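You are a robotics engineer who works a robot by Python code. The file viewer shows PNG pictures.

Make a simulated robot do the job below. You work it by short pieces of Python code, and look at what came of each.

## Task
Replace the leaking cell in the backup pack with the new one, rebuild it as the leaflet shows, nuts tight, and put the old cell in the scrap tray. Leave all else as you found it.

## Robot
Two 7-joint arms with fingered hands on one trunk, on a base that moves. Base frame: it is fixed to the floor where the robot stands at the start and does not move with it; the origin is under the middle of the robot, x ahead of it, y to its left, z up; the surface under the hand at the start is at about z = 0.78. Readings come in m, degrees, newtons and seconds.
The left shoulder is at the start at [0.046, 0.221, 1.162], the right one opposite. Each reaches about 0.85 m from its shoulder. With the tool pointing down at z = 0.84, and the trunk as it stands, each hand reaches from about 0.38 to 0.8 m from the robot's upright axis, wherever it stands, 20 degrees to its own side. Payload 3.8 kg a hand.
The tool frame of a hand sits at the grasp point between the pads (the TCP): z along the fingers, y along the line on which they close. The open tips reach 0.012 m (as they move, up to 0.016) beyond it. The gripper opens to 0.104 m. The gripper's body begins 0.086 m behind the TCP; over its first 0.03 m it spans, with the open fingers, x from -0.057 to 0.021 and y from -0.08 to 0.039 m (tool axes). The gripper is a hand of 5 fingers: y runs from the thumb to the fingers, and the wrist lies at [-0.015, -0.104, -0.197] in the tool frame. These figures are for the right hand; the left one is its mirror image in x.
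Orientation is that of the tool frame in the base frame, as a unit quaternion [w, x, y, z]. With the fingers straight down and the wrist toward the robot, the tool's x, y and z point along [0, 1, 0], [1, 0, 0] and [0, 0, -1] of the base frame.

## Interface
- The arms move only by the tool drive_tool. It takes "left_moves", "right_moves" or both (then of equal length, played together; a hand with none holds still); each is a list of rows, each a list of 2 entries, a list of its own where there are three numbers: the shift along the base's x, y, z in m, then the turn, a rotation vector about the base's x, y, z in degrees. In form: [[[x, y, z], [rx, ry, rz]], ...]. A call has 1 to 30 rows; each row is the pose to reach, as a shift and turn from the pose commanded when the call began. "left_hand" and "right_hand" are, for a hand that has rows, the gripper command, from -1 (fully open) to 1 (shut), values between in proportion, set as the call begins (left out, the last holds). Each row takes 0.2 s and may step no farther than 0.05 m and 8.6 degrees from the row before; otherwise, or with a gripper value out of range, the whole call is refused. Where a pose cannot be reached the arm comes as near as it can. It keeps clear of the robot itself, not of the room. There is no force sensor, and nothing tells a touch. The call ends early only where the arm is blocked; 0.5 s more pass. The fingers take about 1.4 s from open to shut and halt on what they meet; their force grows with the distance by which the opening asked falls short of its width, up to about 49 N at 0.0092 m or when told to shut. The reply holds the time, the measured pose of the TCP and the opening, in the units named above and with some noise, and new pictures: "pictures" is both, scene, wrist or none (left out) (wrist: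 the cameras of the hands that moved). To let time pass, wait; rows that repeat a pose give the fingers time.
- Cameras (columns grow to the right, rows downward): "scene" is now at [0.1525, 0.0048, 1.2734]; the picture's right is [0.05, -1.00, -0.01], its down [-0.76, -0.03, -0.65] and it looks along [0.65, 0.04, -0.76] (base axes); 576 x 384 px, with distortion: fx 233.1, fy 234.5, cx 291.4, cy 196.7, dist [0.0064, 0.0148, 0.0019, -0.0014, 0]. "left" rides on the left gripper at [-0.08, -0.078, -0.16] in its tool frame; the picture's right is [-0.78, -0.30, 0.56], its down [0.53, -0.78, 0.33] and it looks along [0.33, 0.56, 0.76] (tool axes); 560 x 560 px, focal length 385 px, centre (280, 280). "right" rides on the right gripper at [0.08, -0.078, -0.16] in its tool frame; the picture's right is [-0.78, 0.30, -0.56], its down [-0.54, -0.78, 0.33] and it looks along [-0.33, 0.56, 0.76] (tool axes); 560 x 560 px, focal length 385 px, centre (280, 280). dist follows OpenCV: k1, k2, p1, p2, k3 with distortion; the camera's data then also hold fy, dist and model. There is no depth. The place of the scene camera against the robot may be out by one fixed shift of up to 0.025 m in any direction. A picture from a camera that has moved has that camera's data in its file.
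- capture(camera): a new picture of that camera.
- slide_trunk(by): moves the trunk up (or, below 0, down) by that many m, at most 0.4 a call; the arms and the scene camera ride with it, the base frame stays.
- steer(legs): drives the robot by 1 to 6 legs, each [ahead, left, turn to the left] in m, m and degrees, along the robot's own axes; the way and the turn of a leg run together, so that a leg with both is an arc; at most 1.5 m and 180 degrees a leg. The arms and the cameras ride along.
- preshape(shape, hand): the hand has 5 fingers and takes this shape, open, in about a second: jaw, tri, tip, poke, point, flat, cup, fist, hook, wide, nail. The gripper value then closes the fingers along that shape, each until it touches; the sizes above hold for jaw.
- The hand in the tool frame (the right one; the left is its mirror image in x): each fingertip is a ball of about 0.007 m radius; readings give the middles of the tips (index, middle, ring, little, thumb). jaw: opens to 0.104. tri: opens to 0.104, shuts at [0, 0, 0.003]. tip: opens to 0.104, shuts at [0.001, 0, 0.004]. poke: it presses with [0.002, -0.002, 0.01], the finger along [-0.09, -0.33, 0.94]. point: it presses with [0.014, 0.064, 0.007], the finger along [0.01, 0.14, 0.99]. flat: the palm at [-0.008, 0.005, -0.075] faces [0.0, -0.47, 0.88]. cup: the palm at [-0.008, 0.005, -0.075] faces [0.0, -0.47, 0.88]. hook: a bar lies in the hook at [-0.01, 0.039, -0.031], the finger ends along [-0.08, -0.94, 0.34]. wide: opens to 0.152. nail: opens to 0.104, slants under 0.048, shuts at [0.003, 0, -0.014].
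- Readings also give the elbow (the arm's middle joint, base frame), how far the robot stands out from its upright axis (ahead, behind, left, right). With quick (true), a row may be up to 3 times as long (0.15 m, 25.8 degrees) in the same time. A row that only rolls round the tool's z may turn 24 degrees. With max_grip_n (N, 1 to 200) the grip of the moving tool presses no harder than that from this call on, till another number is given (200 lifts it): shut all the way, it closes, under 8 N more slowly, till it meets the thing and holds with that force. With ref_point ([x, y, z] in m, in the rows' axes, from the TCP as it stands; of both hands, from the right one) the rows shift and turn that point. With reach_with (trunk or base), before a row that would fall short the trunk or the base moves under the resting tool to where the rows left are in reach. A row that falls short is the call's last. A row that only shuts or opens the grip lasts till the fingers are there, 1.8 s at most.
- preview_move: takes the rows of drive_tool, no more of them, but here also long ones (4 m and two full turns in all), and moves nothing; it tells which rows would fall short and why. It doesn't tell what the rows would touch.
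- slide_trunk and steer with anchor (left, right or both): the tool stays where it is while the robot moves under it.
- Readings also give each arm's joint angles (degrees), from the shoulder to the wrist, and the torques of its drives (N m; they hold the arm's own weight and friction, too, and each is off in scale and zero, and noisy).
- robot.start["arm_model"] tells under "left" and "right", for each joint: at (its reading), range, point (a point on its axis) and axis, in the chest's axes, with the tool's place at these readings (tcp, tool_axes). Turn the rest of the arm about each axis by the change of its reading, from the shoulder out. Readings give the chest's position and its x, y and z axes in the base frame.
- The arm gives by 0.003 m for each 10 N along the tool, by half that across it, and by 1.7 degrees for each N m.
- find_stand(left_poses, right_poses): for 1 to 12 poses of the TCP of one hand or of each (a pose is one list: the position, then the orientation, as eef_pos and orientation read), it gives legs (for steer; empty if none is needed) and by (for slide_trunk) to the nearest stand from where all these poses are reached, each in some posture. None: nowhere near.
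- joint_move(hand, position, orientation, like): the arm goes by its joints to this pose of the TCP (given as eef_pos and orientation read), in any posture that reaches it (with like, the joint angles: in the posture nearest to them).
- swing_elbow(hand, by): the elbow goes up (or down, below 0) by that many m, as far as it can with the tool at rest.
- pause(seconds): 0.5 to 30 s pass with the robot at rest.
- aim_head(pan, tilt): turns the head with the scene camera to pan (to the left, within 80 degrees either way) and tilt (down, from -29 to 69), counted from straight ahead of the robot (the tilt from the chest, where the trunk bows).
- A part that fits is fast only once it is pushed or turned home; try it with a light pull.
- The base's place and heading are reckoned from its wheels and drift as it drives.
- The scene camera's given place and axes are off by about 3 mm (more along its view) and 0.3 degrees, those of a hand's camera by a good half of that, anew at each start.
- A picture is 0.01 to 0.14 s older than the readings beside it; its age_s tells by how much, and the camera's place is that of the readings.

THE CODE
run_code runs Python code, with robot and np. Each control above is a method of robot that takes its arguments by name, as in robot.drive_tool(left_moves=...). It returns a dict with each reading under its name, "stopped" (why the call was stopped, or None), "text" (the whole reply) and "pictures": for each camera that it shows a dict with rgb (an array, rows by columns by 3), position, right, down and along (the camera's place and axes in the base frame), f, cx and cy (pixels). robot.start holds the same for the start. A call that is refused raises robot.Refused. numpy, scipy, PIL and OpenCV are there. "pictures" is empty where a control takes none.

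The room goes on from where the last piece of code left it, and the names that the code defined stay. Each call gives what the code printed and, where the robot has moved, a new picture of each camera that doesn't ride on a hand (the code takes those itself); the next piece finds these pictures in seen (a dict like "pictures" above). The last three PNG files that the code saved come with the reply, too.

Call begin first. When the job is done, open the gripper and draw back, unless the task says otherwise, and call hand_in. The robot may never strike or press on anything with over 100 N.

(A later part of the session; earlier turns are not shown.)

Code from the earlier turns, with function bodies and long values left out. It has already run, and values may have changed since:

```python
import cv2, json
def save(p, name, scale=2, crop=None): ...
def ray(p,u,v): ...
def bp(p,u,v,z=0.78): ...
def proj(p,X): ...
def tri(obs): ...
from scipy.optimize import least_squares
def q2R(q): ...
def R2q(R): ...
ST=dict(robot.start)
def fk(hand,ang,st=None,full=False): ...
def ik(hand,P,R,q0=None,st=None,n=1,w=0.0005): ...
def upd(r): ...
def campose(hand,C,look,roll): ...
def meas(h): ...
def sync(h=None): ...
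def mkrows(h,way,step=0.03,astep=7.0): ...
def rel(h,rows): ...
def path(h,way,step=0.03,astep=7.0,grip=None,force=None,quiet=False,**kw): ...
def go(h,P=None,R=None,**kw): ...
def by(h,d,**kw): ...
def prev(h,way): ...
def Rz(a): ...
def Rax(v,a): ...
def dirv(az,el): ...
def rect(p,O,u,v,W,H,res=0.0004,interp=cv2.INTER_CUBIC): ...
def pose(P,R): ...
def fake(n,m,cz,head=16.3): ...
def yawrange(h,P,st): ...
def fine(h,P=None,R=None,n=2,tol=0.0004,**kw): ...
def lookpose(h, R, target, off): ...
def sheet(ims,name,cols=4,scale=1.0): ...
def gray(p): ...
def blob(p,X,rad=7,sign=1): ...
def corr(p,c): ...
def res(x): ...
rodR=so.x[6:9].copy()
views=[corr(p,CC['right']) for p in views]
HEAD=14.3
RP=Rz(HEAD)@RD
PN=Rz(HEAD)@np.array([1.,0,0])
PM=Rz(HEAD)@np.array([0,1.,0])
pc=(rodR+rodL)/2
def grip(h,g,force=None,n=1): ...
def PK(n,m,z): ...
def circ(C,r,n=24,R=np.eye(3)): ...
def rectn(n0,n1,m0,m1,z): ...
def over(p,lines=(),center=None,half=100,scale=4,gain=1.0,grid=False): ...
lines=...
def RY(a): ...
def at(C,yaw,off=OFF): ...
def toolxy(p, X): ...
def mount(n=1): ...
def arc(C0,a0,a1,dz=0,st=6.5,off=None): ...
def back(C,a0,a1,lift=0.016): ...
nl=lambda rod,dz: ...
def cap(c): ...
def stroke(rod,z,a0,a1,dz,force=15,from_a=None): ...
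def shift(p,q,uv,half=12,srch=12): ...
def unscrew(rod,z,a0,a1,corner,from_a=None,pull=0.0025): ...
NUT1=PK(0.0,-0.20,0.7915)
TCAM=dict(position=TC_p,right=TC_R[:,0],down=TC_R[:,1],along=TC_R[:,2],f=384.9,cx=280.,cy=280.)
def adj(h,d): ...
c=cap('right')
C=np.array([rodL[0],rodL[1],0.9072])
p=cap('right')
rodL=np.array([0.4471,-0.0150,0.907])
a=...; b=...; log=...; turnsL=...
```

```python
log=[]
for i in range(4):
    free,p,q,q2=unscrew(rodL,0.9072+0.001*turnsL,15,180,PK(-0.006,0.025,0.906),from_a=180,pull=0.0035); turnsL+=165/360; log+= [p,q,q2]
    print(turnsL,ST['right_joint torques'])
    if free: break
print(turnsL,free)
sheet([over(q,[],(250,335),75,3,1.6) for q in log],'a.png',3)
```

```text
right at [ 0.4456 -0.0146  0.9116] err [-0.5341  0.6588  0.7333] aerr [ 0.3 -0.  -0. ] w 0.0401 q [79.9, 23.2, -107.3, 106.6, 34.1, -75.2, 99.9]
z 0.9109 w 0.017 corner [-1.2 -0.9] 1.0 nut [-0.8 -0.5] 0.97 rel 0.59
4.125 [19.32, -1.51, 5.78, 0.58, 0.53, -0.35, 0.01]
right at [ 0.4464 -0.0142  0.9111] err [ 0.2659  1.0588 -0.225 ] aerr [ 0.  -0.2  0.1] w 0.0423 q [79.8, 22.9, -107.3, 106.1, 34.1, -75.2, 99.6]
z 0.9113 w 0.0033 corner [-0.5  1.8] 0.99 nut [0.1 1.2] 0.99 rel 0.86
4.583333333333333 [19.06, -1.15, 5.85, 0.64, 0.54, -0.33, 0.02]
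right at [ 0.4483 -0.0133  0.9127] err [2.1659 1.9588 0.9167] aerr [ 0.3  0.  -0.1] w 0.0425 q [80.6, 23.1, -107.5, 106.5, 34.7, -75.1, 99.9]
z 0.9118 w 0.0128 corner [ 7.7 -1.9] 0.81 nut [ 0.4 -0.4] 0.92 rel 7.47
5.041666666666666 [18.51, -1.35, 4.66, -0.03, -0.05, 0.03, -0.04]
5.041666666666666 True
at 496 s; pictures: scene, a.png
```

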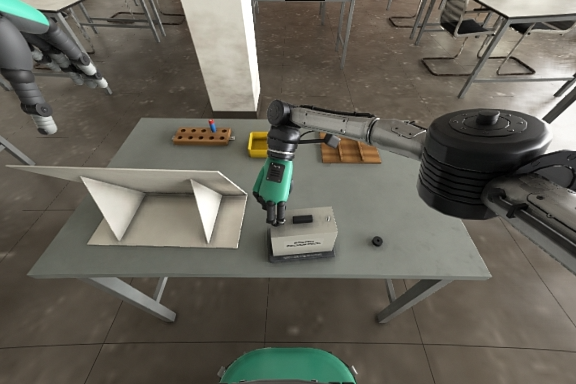

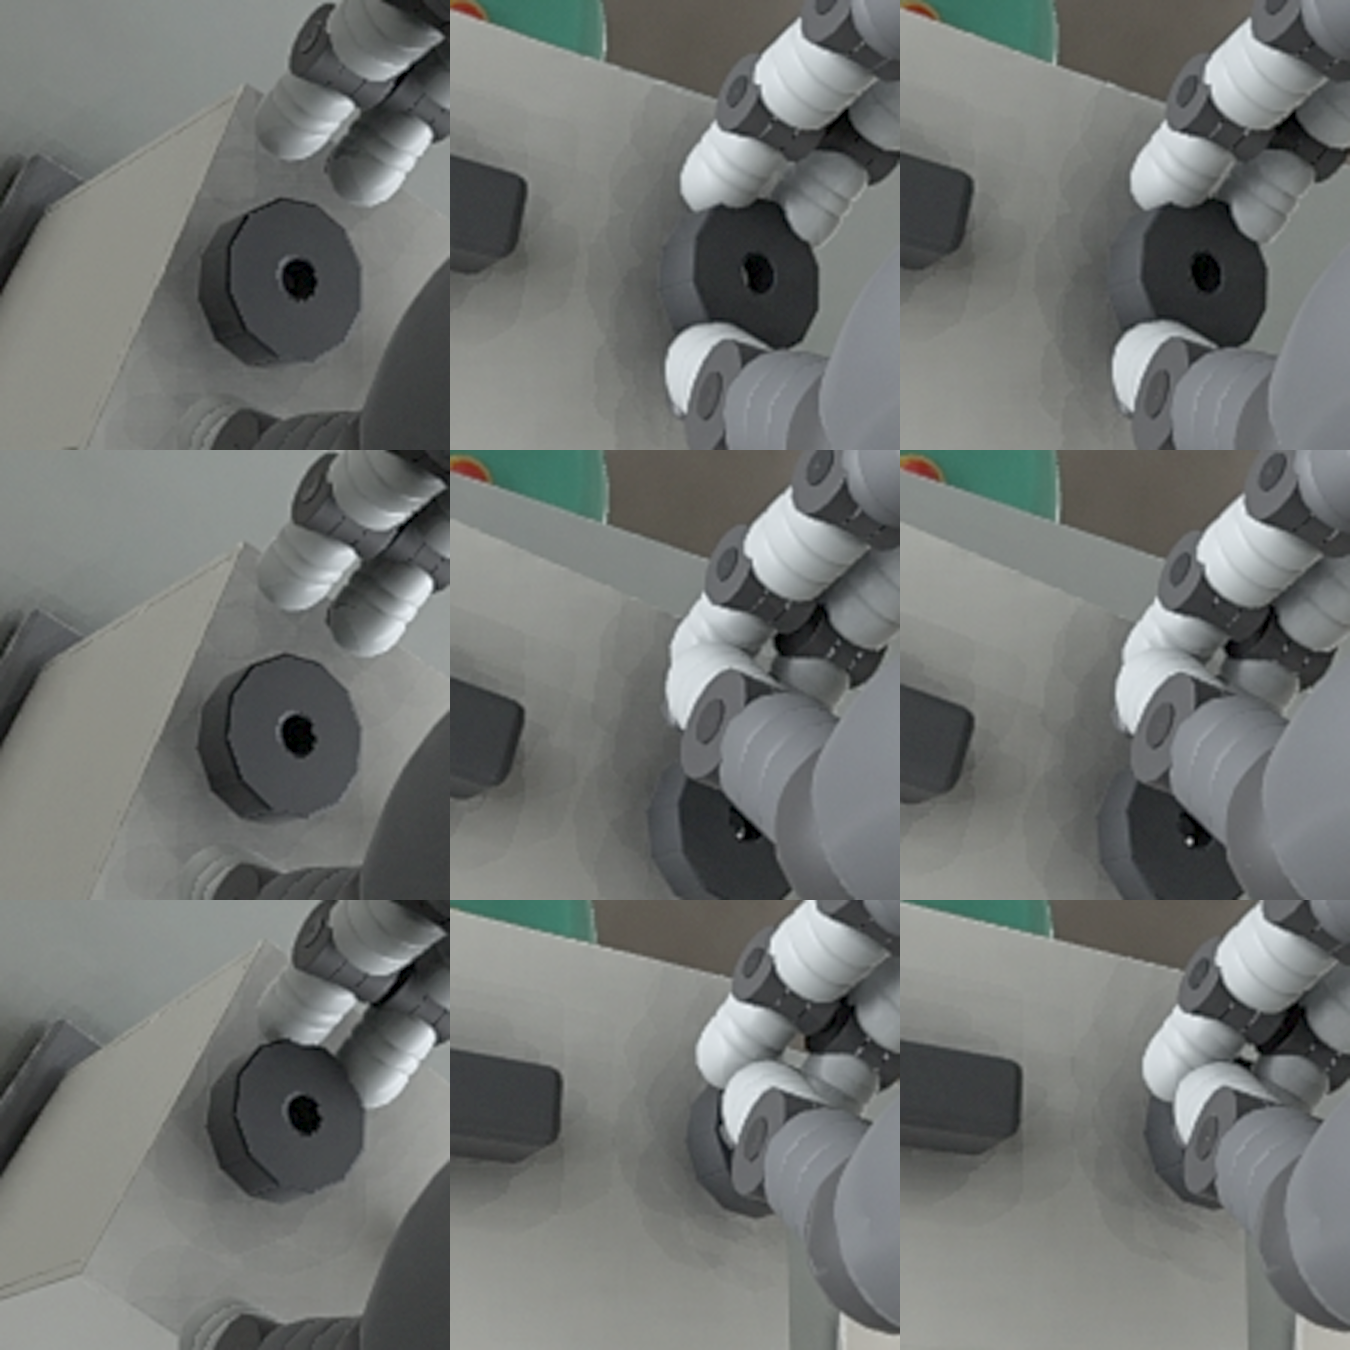

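```python
a=cap('right'); print(ST['right_fingertips'])
grip('right',0.2,n=2); b=cap('right')
by('right',[0,0,0.04],step=0.008); c=cap('right')
sheet([over(q,lines[:1]+lines[4:5],(200,335),200,2.2,1.6) for q in (a,b,c)],'a.png',2)
```

```text
[[0.0077, 0.0189, 0.0026], [-0.0098, 0.0161, 0.0012], [-0.0255, -0.0043, -0.0643], [-0.0366, -0.0055, -0.07], [0.0022, 0.0109, -0.0036]]
right at [ 0.448  -0.0143  0.9573] err [-0.1     2.2     1.5583] aerr [-0.4  0.1  0. ] w 0.0415 q [82.8, 5.1, -99.8, 52.1, 122.2, -94.1, -118.8]
at 502 s; pictures: scene, a.png
```

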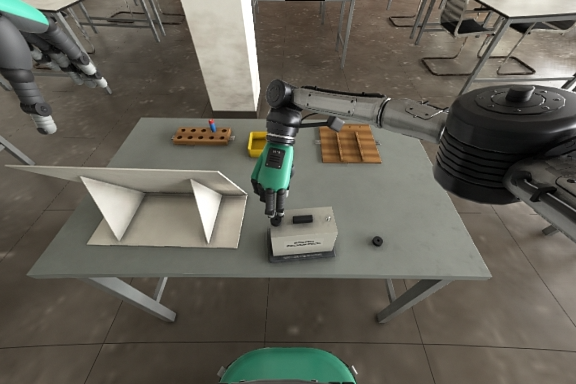

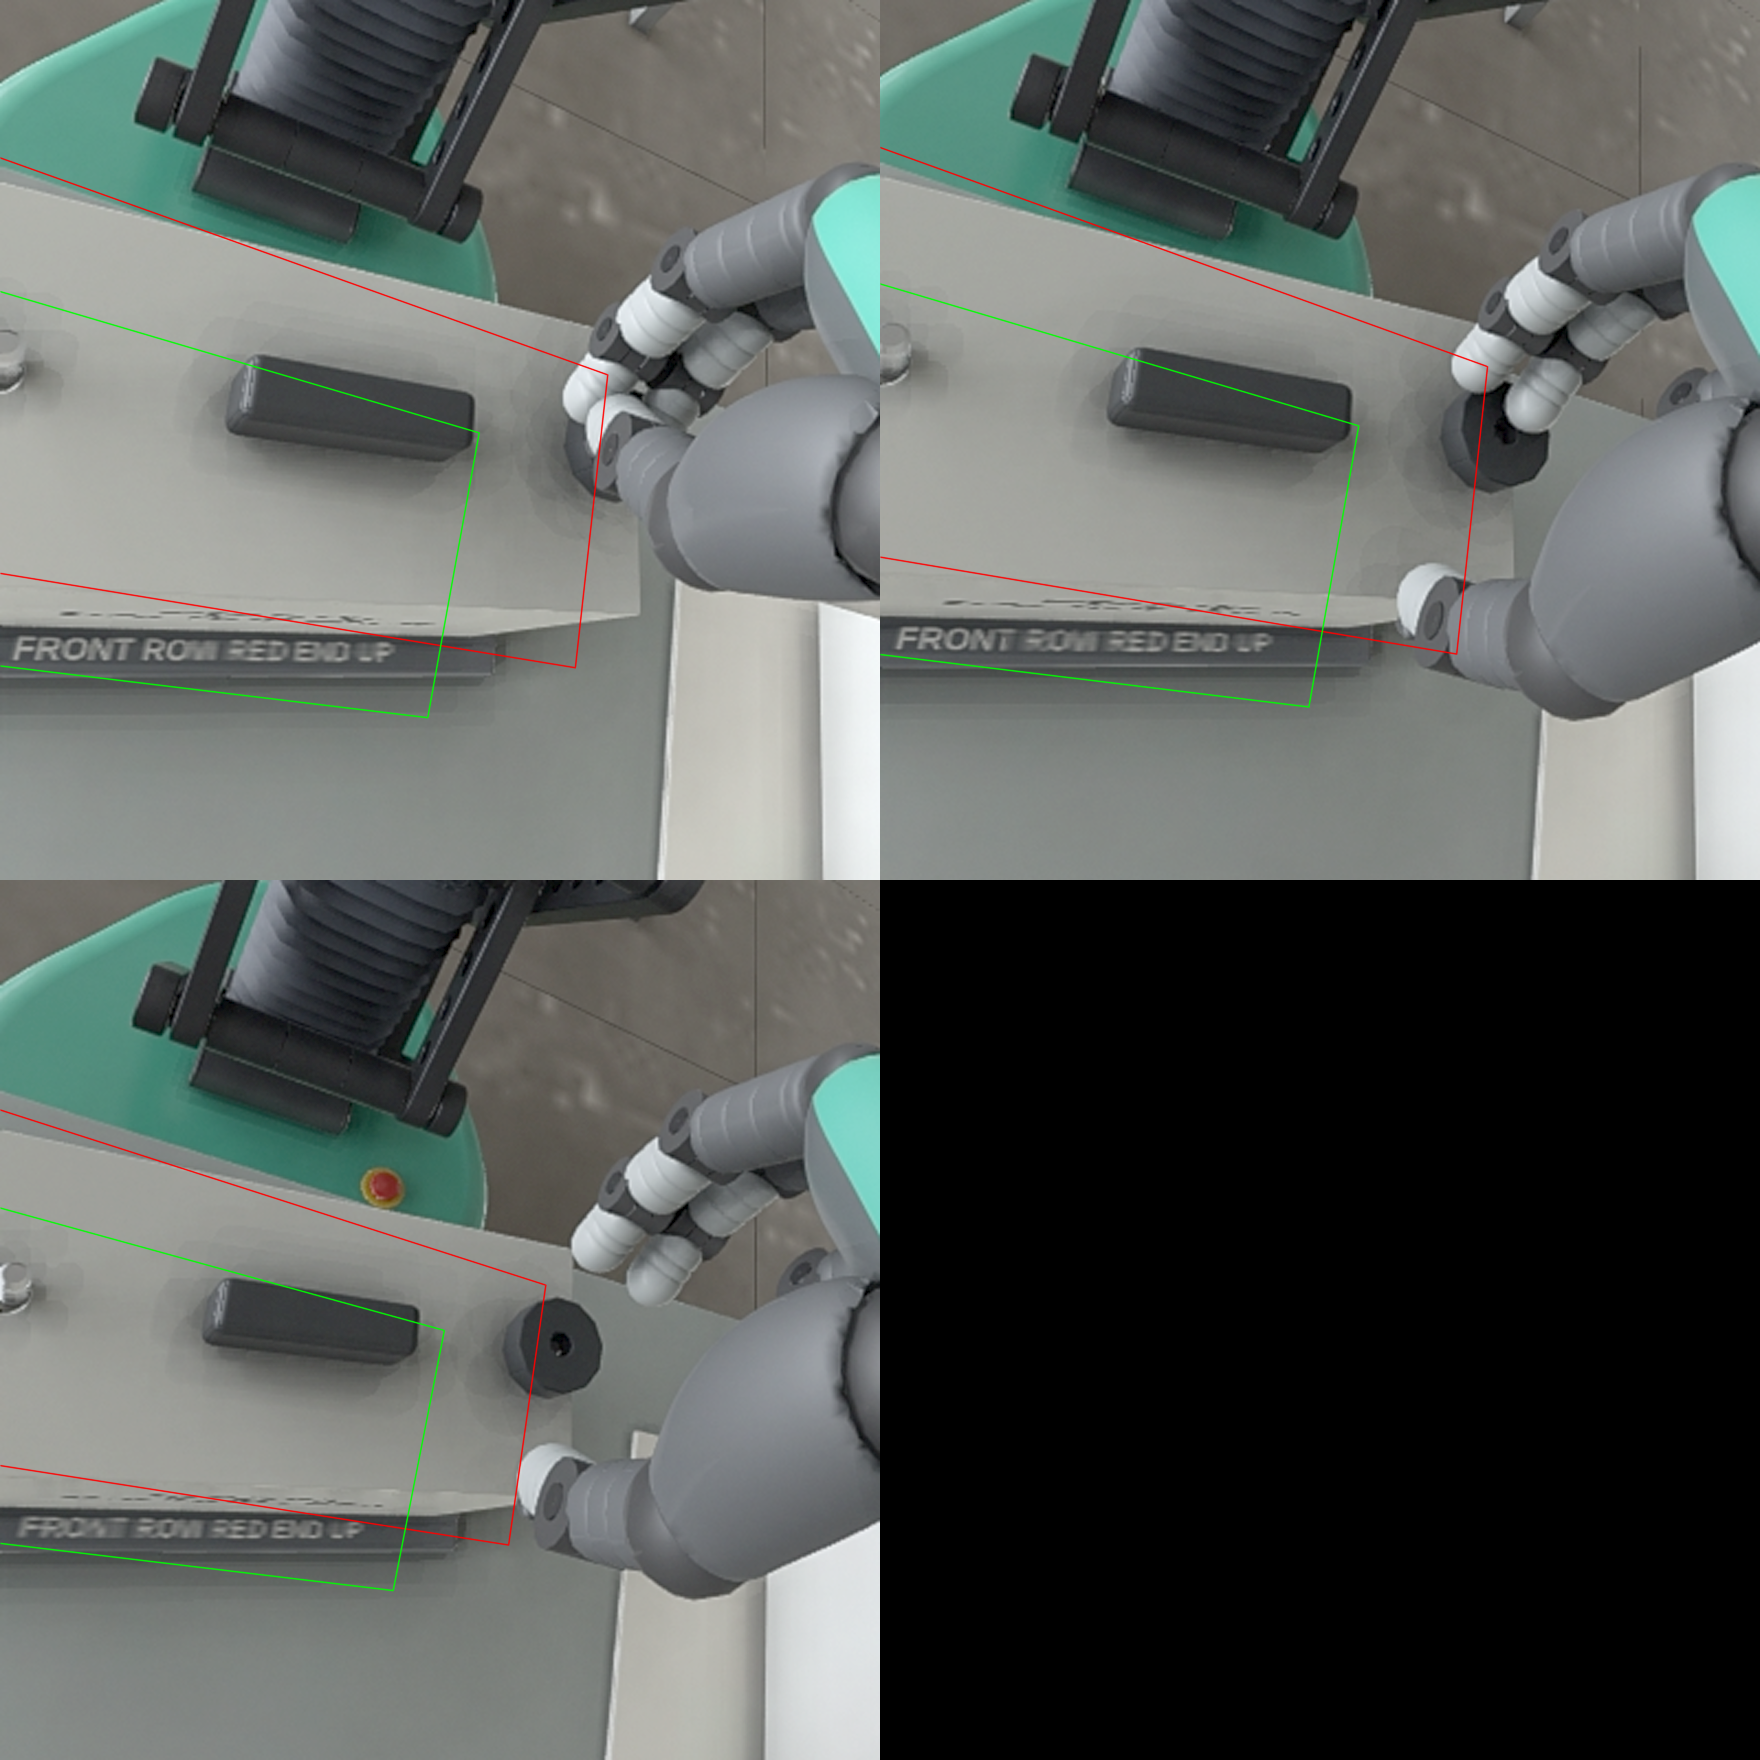

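```python
from scipy.ndimage import map_coordinates
def edgefit(pics,segfun,x0,iters=(8,4,2.5,2),npts=14,verbose=True,sigma=0.8,prior=None):
    # segfun(x,pic) -> list of (A,B) 3D segments expected to be visible edges
    x=np.array(x0,float)
    G=[cv2.GaussianBlur(np.log(p['rgb'].astype(np.float32)+12),(0,0),sigma) for p in pics]
    for rad in iters:
        ob=[]
        for k,p in enumerate(pics):
            for si,(A,B) in enumerate(segfun(x,p)):
                for t in np.linspace(0.08,0.92,npts):
                    X=A+(B-A)*t; uv=proj(p,[X,X+(B-A)*0.01]); u=uv[0]; d=uv[1]-uv[0]; d/=np.linalg.norm(d); nrm=np.array([-d[1],d[0]])
                    if not(10<u[0]<550 and 10<u[1]<550): continue
                    if 'mask' in p and p['mask'][int(u[1]),int(u[0])]: continue
                    s=np.arange(-rad-1,rad+1.01,0.25)
                    prof=0
                    for o in (-2,-1,0,1,2):
                        pts=u+np.outer(s,nrm)+o*d
                        prof=prof+np.stack([map_coordinates(G[k][...,c],[pts[:,1],pts[:,0]],order=1,mode='nearest') for c in range(3)],1)/5
                    g=np.linalg.norm(prof[4:]-prof[:-4],axis=1); ss=s[2:-2]; i=np.argmax(g)
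                    if g[i]<0.04 or i==0 or i==len(g)-1: continue
                    ob.append((k,si,t,u+ss[i]*nrm,nrm))
        def f(xx):
            S=[segfun(xx,p) for p in pics]; out=[]
            for k,p in enumerate(pics):
                o=[b for b in ob if b[0]==k]
                if not o: continue
                uv=np.atleast_2d(proj(p,[S[k][b[1]][0]+(S[k][b[1]][1]-S[k][b[1]][0])*b[2] for b in o]))
                out+=[(uv[j]-b[3])@b[4] for j,b in enumerate(o)]
            if prior is not None: out+=list(prior(xx))
            return np.array(out)
        so=least_squares(f,x,loss='cauchy',f_scale=max(0.7,rad/4),x_scale=0.001,diff_step=None); x=so.x
    if verbose: print('edgefit',x,'n',len(ob),'med res',np.median(np.abs(so.fun)).round(2))
    return x
def PKx(x,n,m,z):
    c,s_=np.cos(x[2]),np.sin(x[2]); return np.array([x[0]+n*c-m*s_,x[1]+n*s_+m*c,z])
def boxsegs(x,hn,hm,z):
    c=[PKx(x,-hn,-hm,z),PKx(x,hn,-hm,z),PKx(x,hn,hm,z),PKx(x,-hn,hm,z)]; return [(c[i],c[(i+1)%4]) for i in range(4)]
HM=np.zeros((560,560),np.uint8); cv2.fillPoly(HM,[np.array([[235,290],[300,230],[400,200],[560,330],[560,560],[400,560],[330,470],[200,510],[200,440],[240,400]])],1)
def survey(target,plan,h='right'):
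    out=[]
    for yaw,off in plan:
        R=RY(yaw); r=go(h,lookpose(h,R,target,off),R,quiet=True,astep=8.3)
        if r.get('stopped'): break
        p=cap(h); p['mask']=HM; out.append(p)
    return out
old=[dict(v,mask=HM) for v in views]
x=edgefit(old,lambda x,p:boxsegs(x,x[3],x[4],x[5]),[pc[0],pc[1],np.radians(HEAD),0.038,0.081,0.895]); print(np.degrees(x[2])); COV=x[3:].copy(); X_ORIG=x[:3].copy()
vs=survey(PK(0,0.01,0.907),[(160,[0.05,0.04,0.07]),(125,[0.06,0.04,0.08]),(90,[0.07,0.04,0.07]),(55,[0.07,0.04,0.08]),(20,[0.06,0.05,0.08])])
sheet([over(q,lines[:1],(200,335),200,1.5,1.6) for q in vs],'a.png',3)
```

```text
edgefit [ 0.4625 -0.0788  0.2483  0.0384  0.0808  0.8927] n 557 med res 0.7
14.228833070085118
at 510 s; pictures: scene, a.png
```

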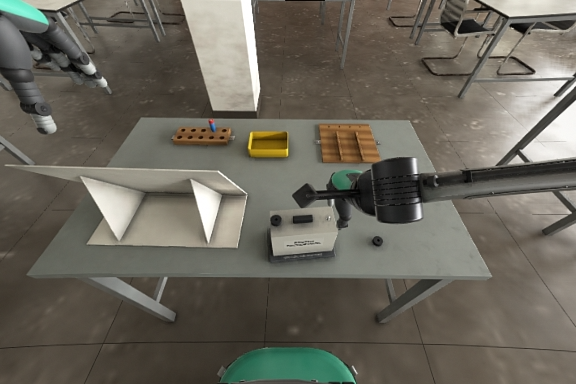

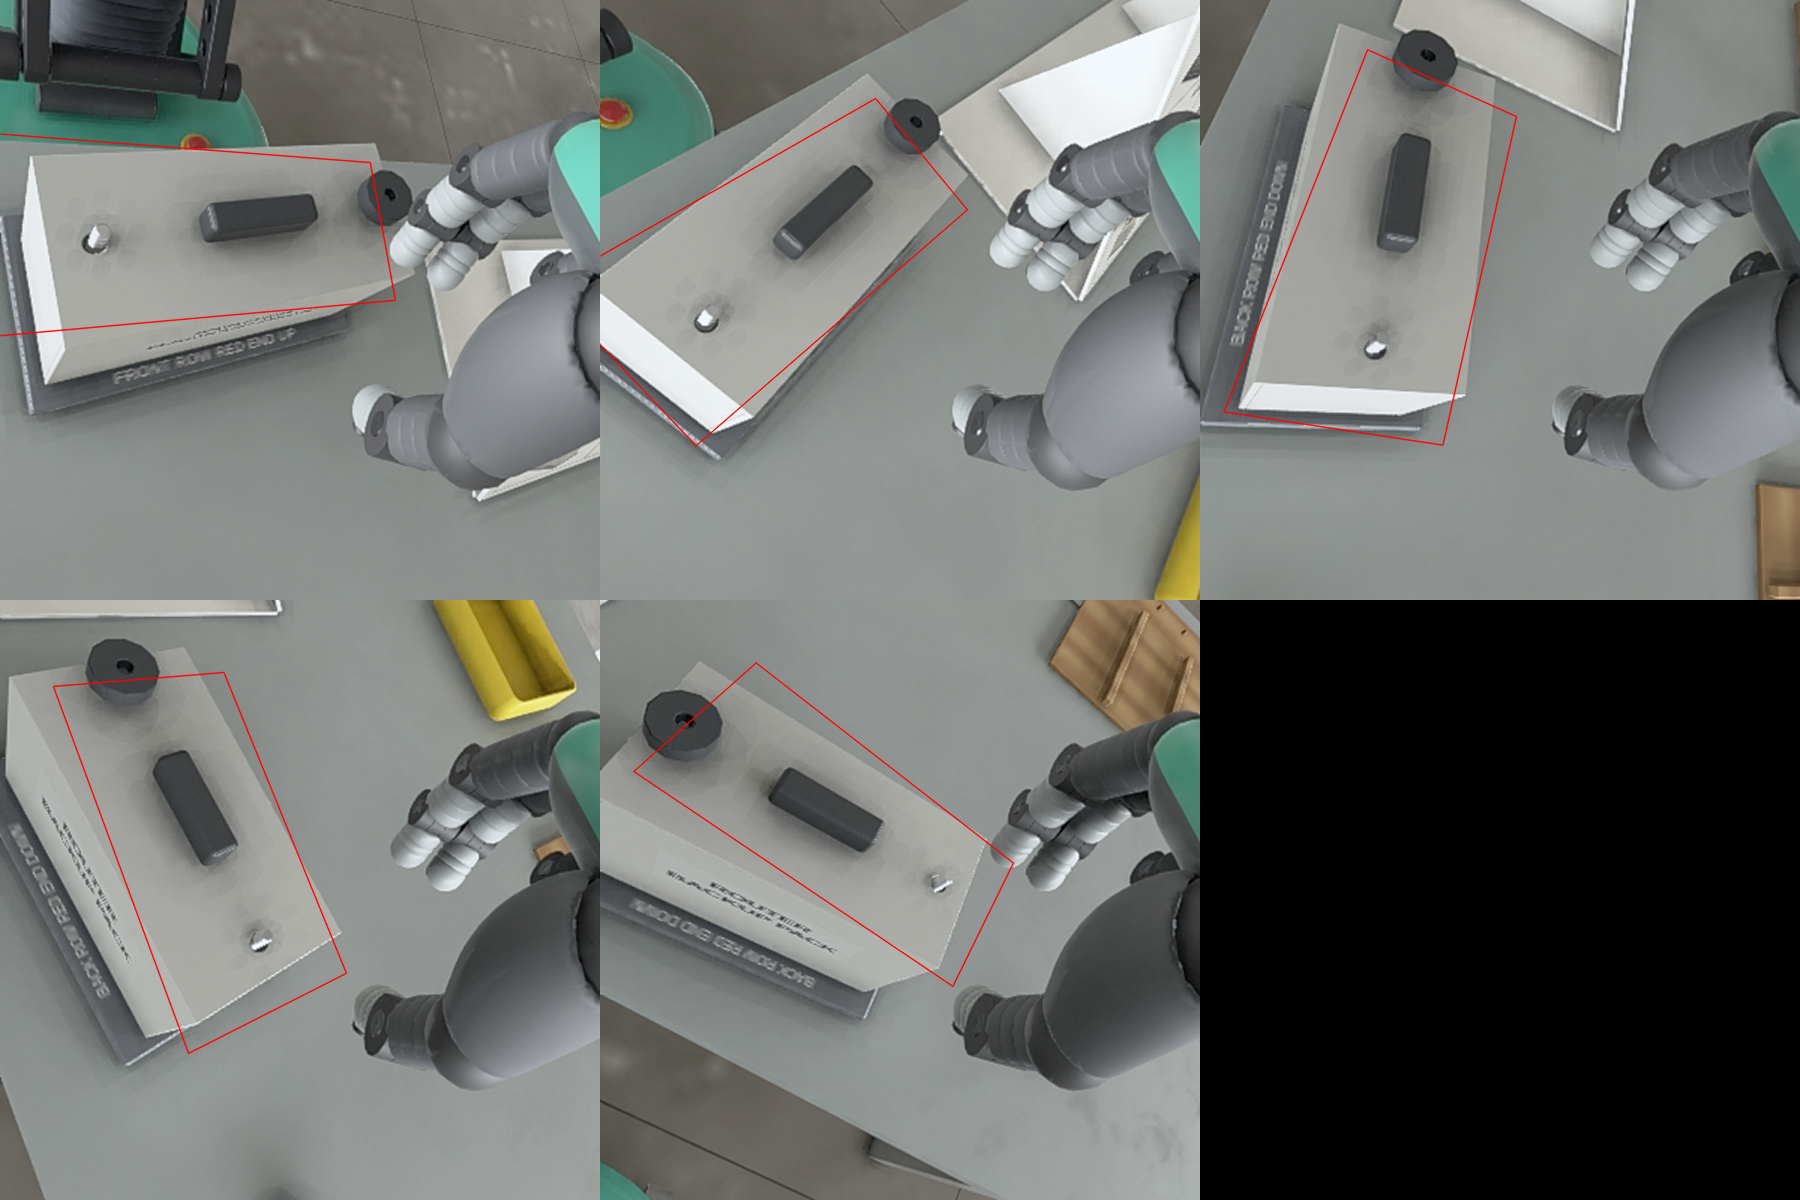

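```python
def px(k,X,Y,cols,cell,scale,x0,y0): return (X-(k%cols)*cell+0.5)/scale-0.5+x0,(Y-(k//cols)*cell+0.5)/scale-0.5+y0
o=[(vs[k],)+px(k,X,Y,3,600,1.5,0,135) for k,(X,Y) in enumerate([(390,193),(915,121),(1428,55),(125,666),(684,720)])]
nutTop,e=tri(o); print(nutTop,e)
o=[(vs[k],)+px(k,X,Y,3,600,1.5,0,135) for k,(X,Y) in enumerate([(101,230),(712,311),(1380,336),(266,932),(944,878)])]
rr,e=tri(o); print(rr,e)
d=nutTop-rr; x0=[(nutTop[0]+rr[0])/2,(nutTop[1]+rr[1])/2,np.arctan2(-d[0],d[1])]; print(x0,np.degrees(x0[2]))
x=edgefit(vs,lambda x,p:boxsegs(x,*COV),x0); print(np.degrees(x[2]))
def setpack(x):
    global pc,HEAD,PN,PM,rodR,rodL,RP,XP
    XP=np.array(x[:3]); pc=np.array([x[0],x[1],0.907]); HEAD=np.degrees(x[2]); RP=RY(HEAD); PN=Rz(HEAD)[:,0]; PM=Rz(HEAD)[:,1]
    rodR=PK(0,-0.065,0.907); rodL=PK(0,0.065,0.907); print('pack',XP[:2],round(HEAD,2),'rods',rodR,rodL)
setpack(x)
def nutlines(C): return [circ(C,0.0135),circ(C-[0,0,0.010],0.0135),circ(C-[0,0,0.014],0.008)]
sheet([over(q,nutlines(nutTop)+[rectn(-COV[0],COV[0],-COV[1],COV[1],COV[2])],nutTop,50,6,1.8) for q in vs],'a.png',3)
```

```text
[ 0.4299 -0.0054  0.9113] [0.0004 0.0002 0.001  0.0013 0.0013]
[ 0.4776 -0.1251  0.9036] [0.001  0.0002 0.0019 0.0023 0.002 ]
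[np.float64(0.45374537925592195), np.float64(-0.06527085365797938), np.float64(0.3797285073460223)] 21.756840831729555
edgefit [ 0.4554 -0.0659  0.376 ] n 196 med res 0.75
21.54096216765831
pack [ 0.4554 -0.0659] 21.54 rods [ 0.4793 -0.1264  0.907 ] [ 0.4315 -0.0055  0.907 ]
at 510 s; pictures: a.png
```

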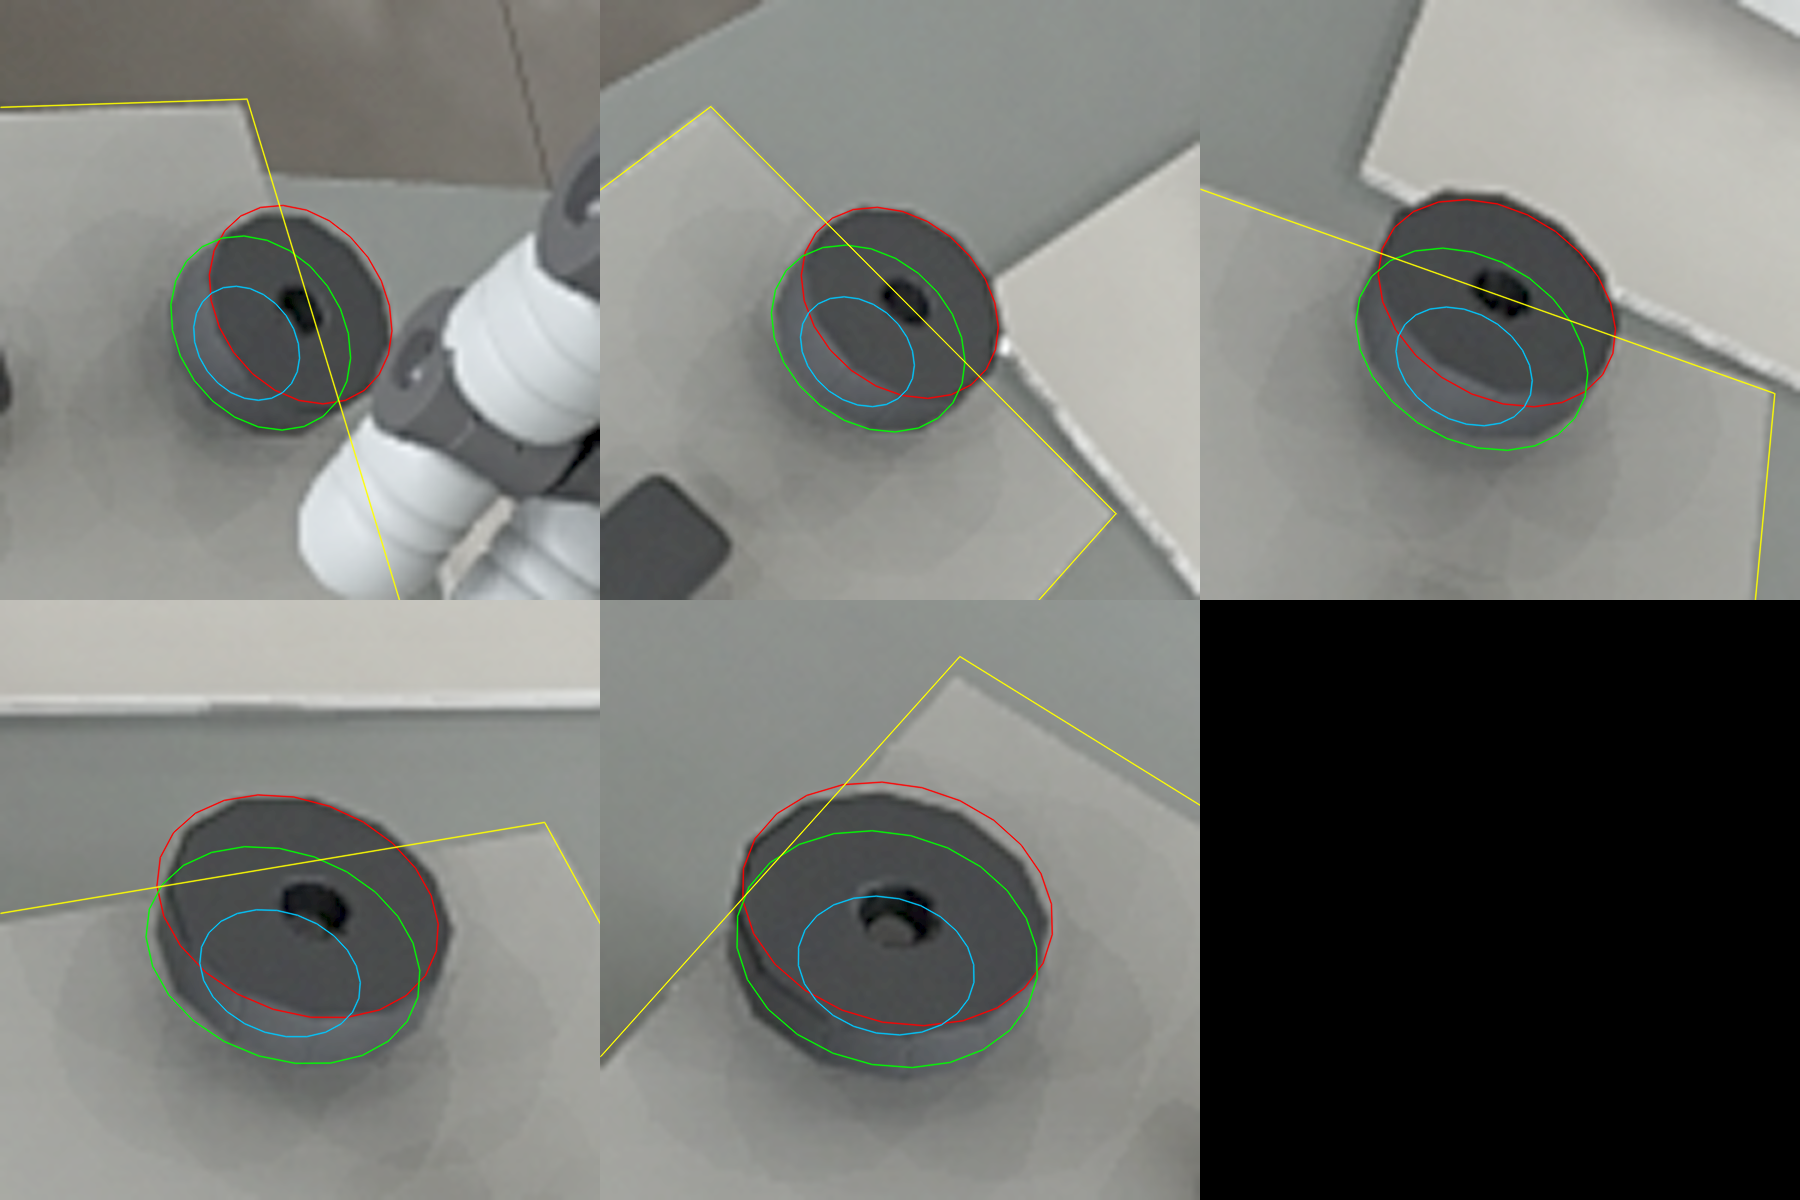

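```python
NL=np.array([0.4303,-0.0054,0.9087])
go('right',*at(NL+[0,0,0.05],22)); go('right',*at(NL+[0,0,0.016],22)); go('right',*at(NL,22),step=0.008)
p=cap('right')
grip('right',1,force=15,n=2); print(ST['right_width'],ST['right_fingertips']); p1=cap('right')
path('right',arc(NL,22,100,0.0002)); print(ST['right_fingertips']); p2=cap('right')
if ST['right_width']>0.015:
    path('right',arc(NL+[0,0,0.0002],100,180,0.0002)); print(ST['right_fingertips']); q=cap('right')
    by('right',[0,0,0.0035]); q2=cap('right')
    print(shift(q,q2,proj(q,PK(-0.006,0.025,0.906))),shift(q,q2,(275,352),half=18),ST['right_joint torques'])
    sheet([over(x,[],(250,335),75,4,1.6) for x in (p,p1,p2,q,q2)],'a.png',3)
```

```text
right at [ 0.4289 -0.0042  0.9611] err [-0.4728  1.5746  2.4   ] aerr [ 0.3  0.1 -0.1] w 0.0416 q [89.7, 23.0, -109.8, 112.3, 41.2, -72.5, 97.7]
right at [ 0.4296 -0.0044  0.9262] err [0.2272 1.3746 1.5   ] aerr [ 0.3  0.1 -0.1] w 0.0416 q [85.7, 22.0, -111.7, 109.3, 36.7, -70.6, 99.0]
right at [ 0.4295 -0.0059  0.9091] err [ 0.1272 -0.1254  0.4   ] aerr [ 0.3  0.1 -0.1] w 0.0416 q [84.9, 21.1, -113.4, 107.7, 35.2, -69.2, 100.3]
0.0179 [[0.0086, 0.0153, 0.0041], [-0.0092, 0.0151, 0.0042], [-0.0249, -0.0073, -0.0622], [-0.0363, -0.0067, -0.0688], [-0.0007, -0.0198, 0.003]]
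right at [ 0.4257 -0.002   0.9101] err [-3.2964  4.6453  1.2   ] aerr [0.4 0.5 0.4] w 0.0148 q [90.5, 27.7, -117.7, 94.1, 109.7, -27.6, -33.9]
[[0.007, 0.007, 0.0009], [-0.0069, 0.0157, 0.0055], [-0.0247, -0.0037, -0.0658], [-0.0369, -0.0063, -0.0708], [0.0039, -0.0035, -0.0007]]
at 518 s; pictures: scene
```

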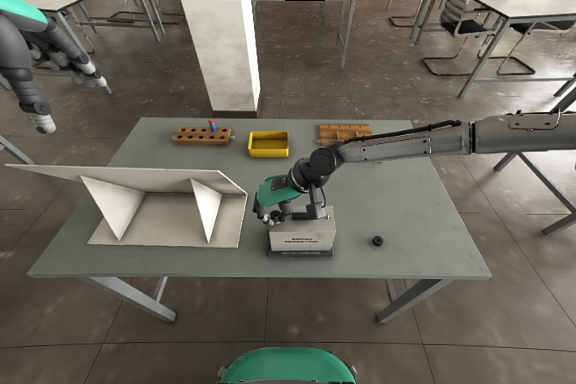

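```python
print(ST['right_joint torques'])
sheet([over(x,[rectn(-COV[0],COV[0],-COV[1],COV[1],COV[2])],(250,335),110,4,1.6) for x in (p,p1,p2)]+[over(cap('scene'),[],(295,215),55,8,1.4)],'a.png',2)
```

```text
[19.63, 5.61, 8.65, -2.1, -0.53, 0.43, -0.33]
at 518 s; pictures: a.png
```

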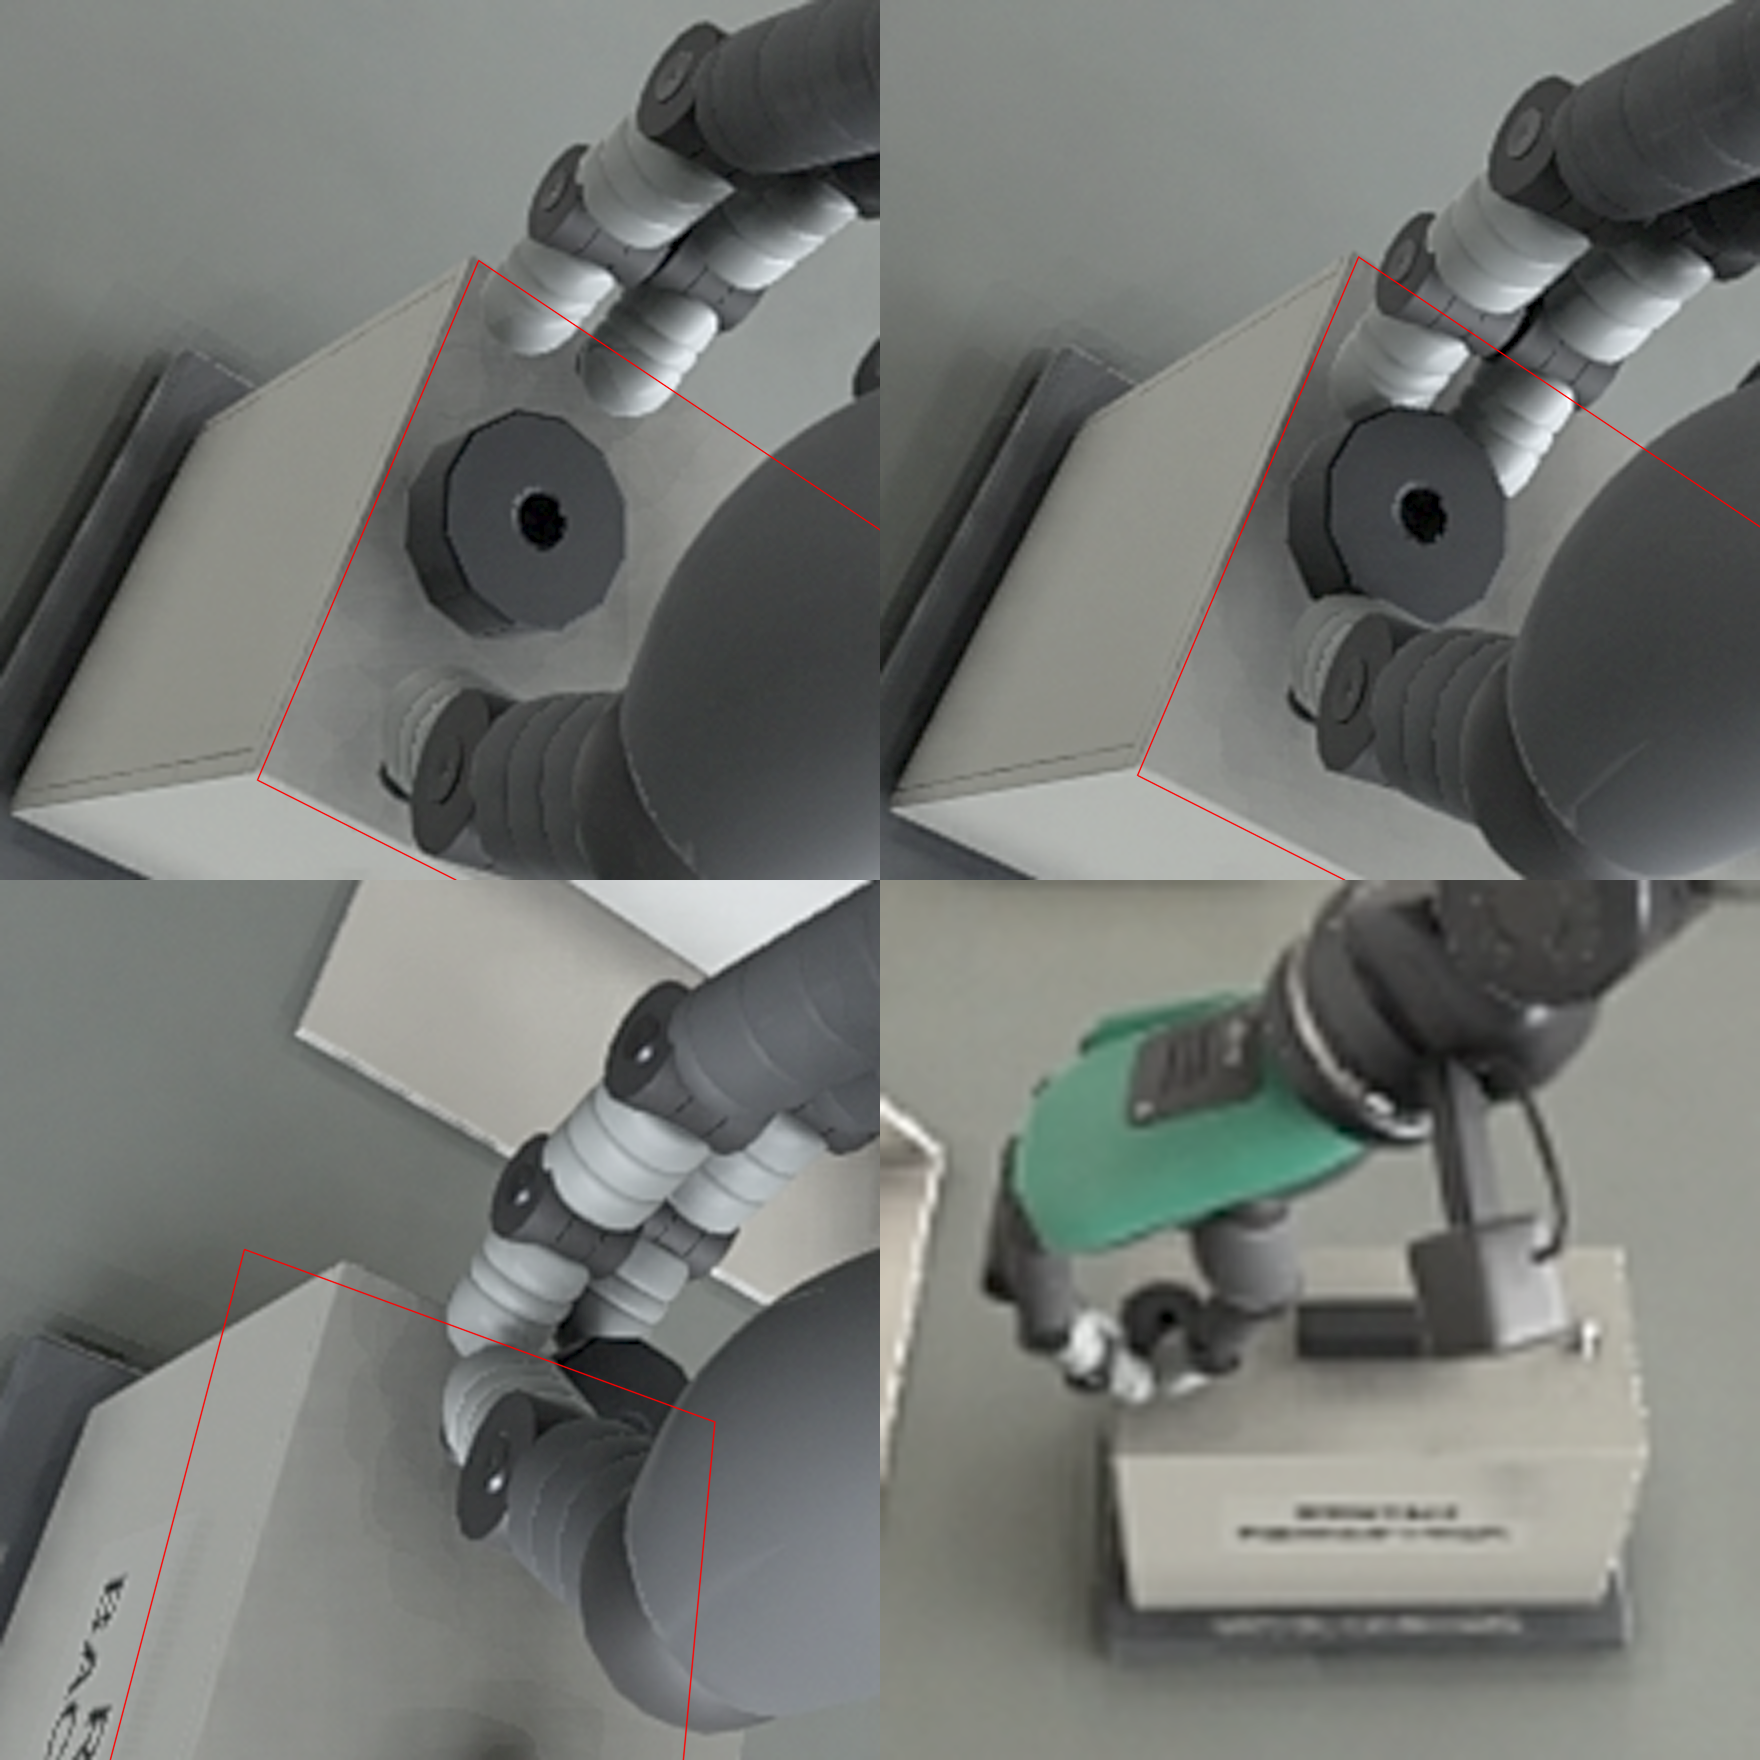

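```python
grip('right',0.1,n=2); a=cap('right')
by('right',[0,0,0.045],step=0.008)
vs=survey(PK(0,0.02,0.907),[(125,[0.06,0.04,0.08]),(90,[0.07,0.04,0.07]),(55,[0.07,0.04,0.08]),(25,[0.06,0.05,0.08])])
sheet([over(q,[rectn(-COV[0],COV[0],-COV[1],COV[1],COV[2])],(200,335),200,1.5,1.6) for q in vs+[a]],'a.png',3)
```

```text
right at [ 0.429  -0.0048  0.9547] err [0.0036 1.8453 0.8   ] aerr [0.2 0.4 0.1] w 0.0469 q [96.0, 29.6, -116.9, 97.8, 111.3, -30.7, -31.4]
at 527 s; pictures: scene, a.png
```

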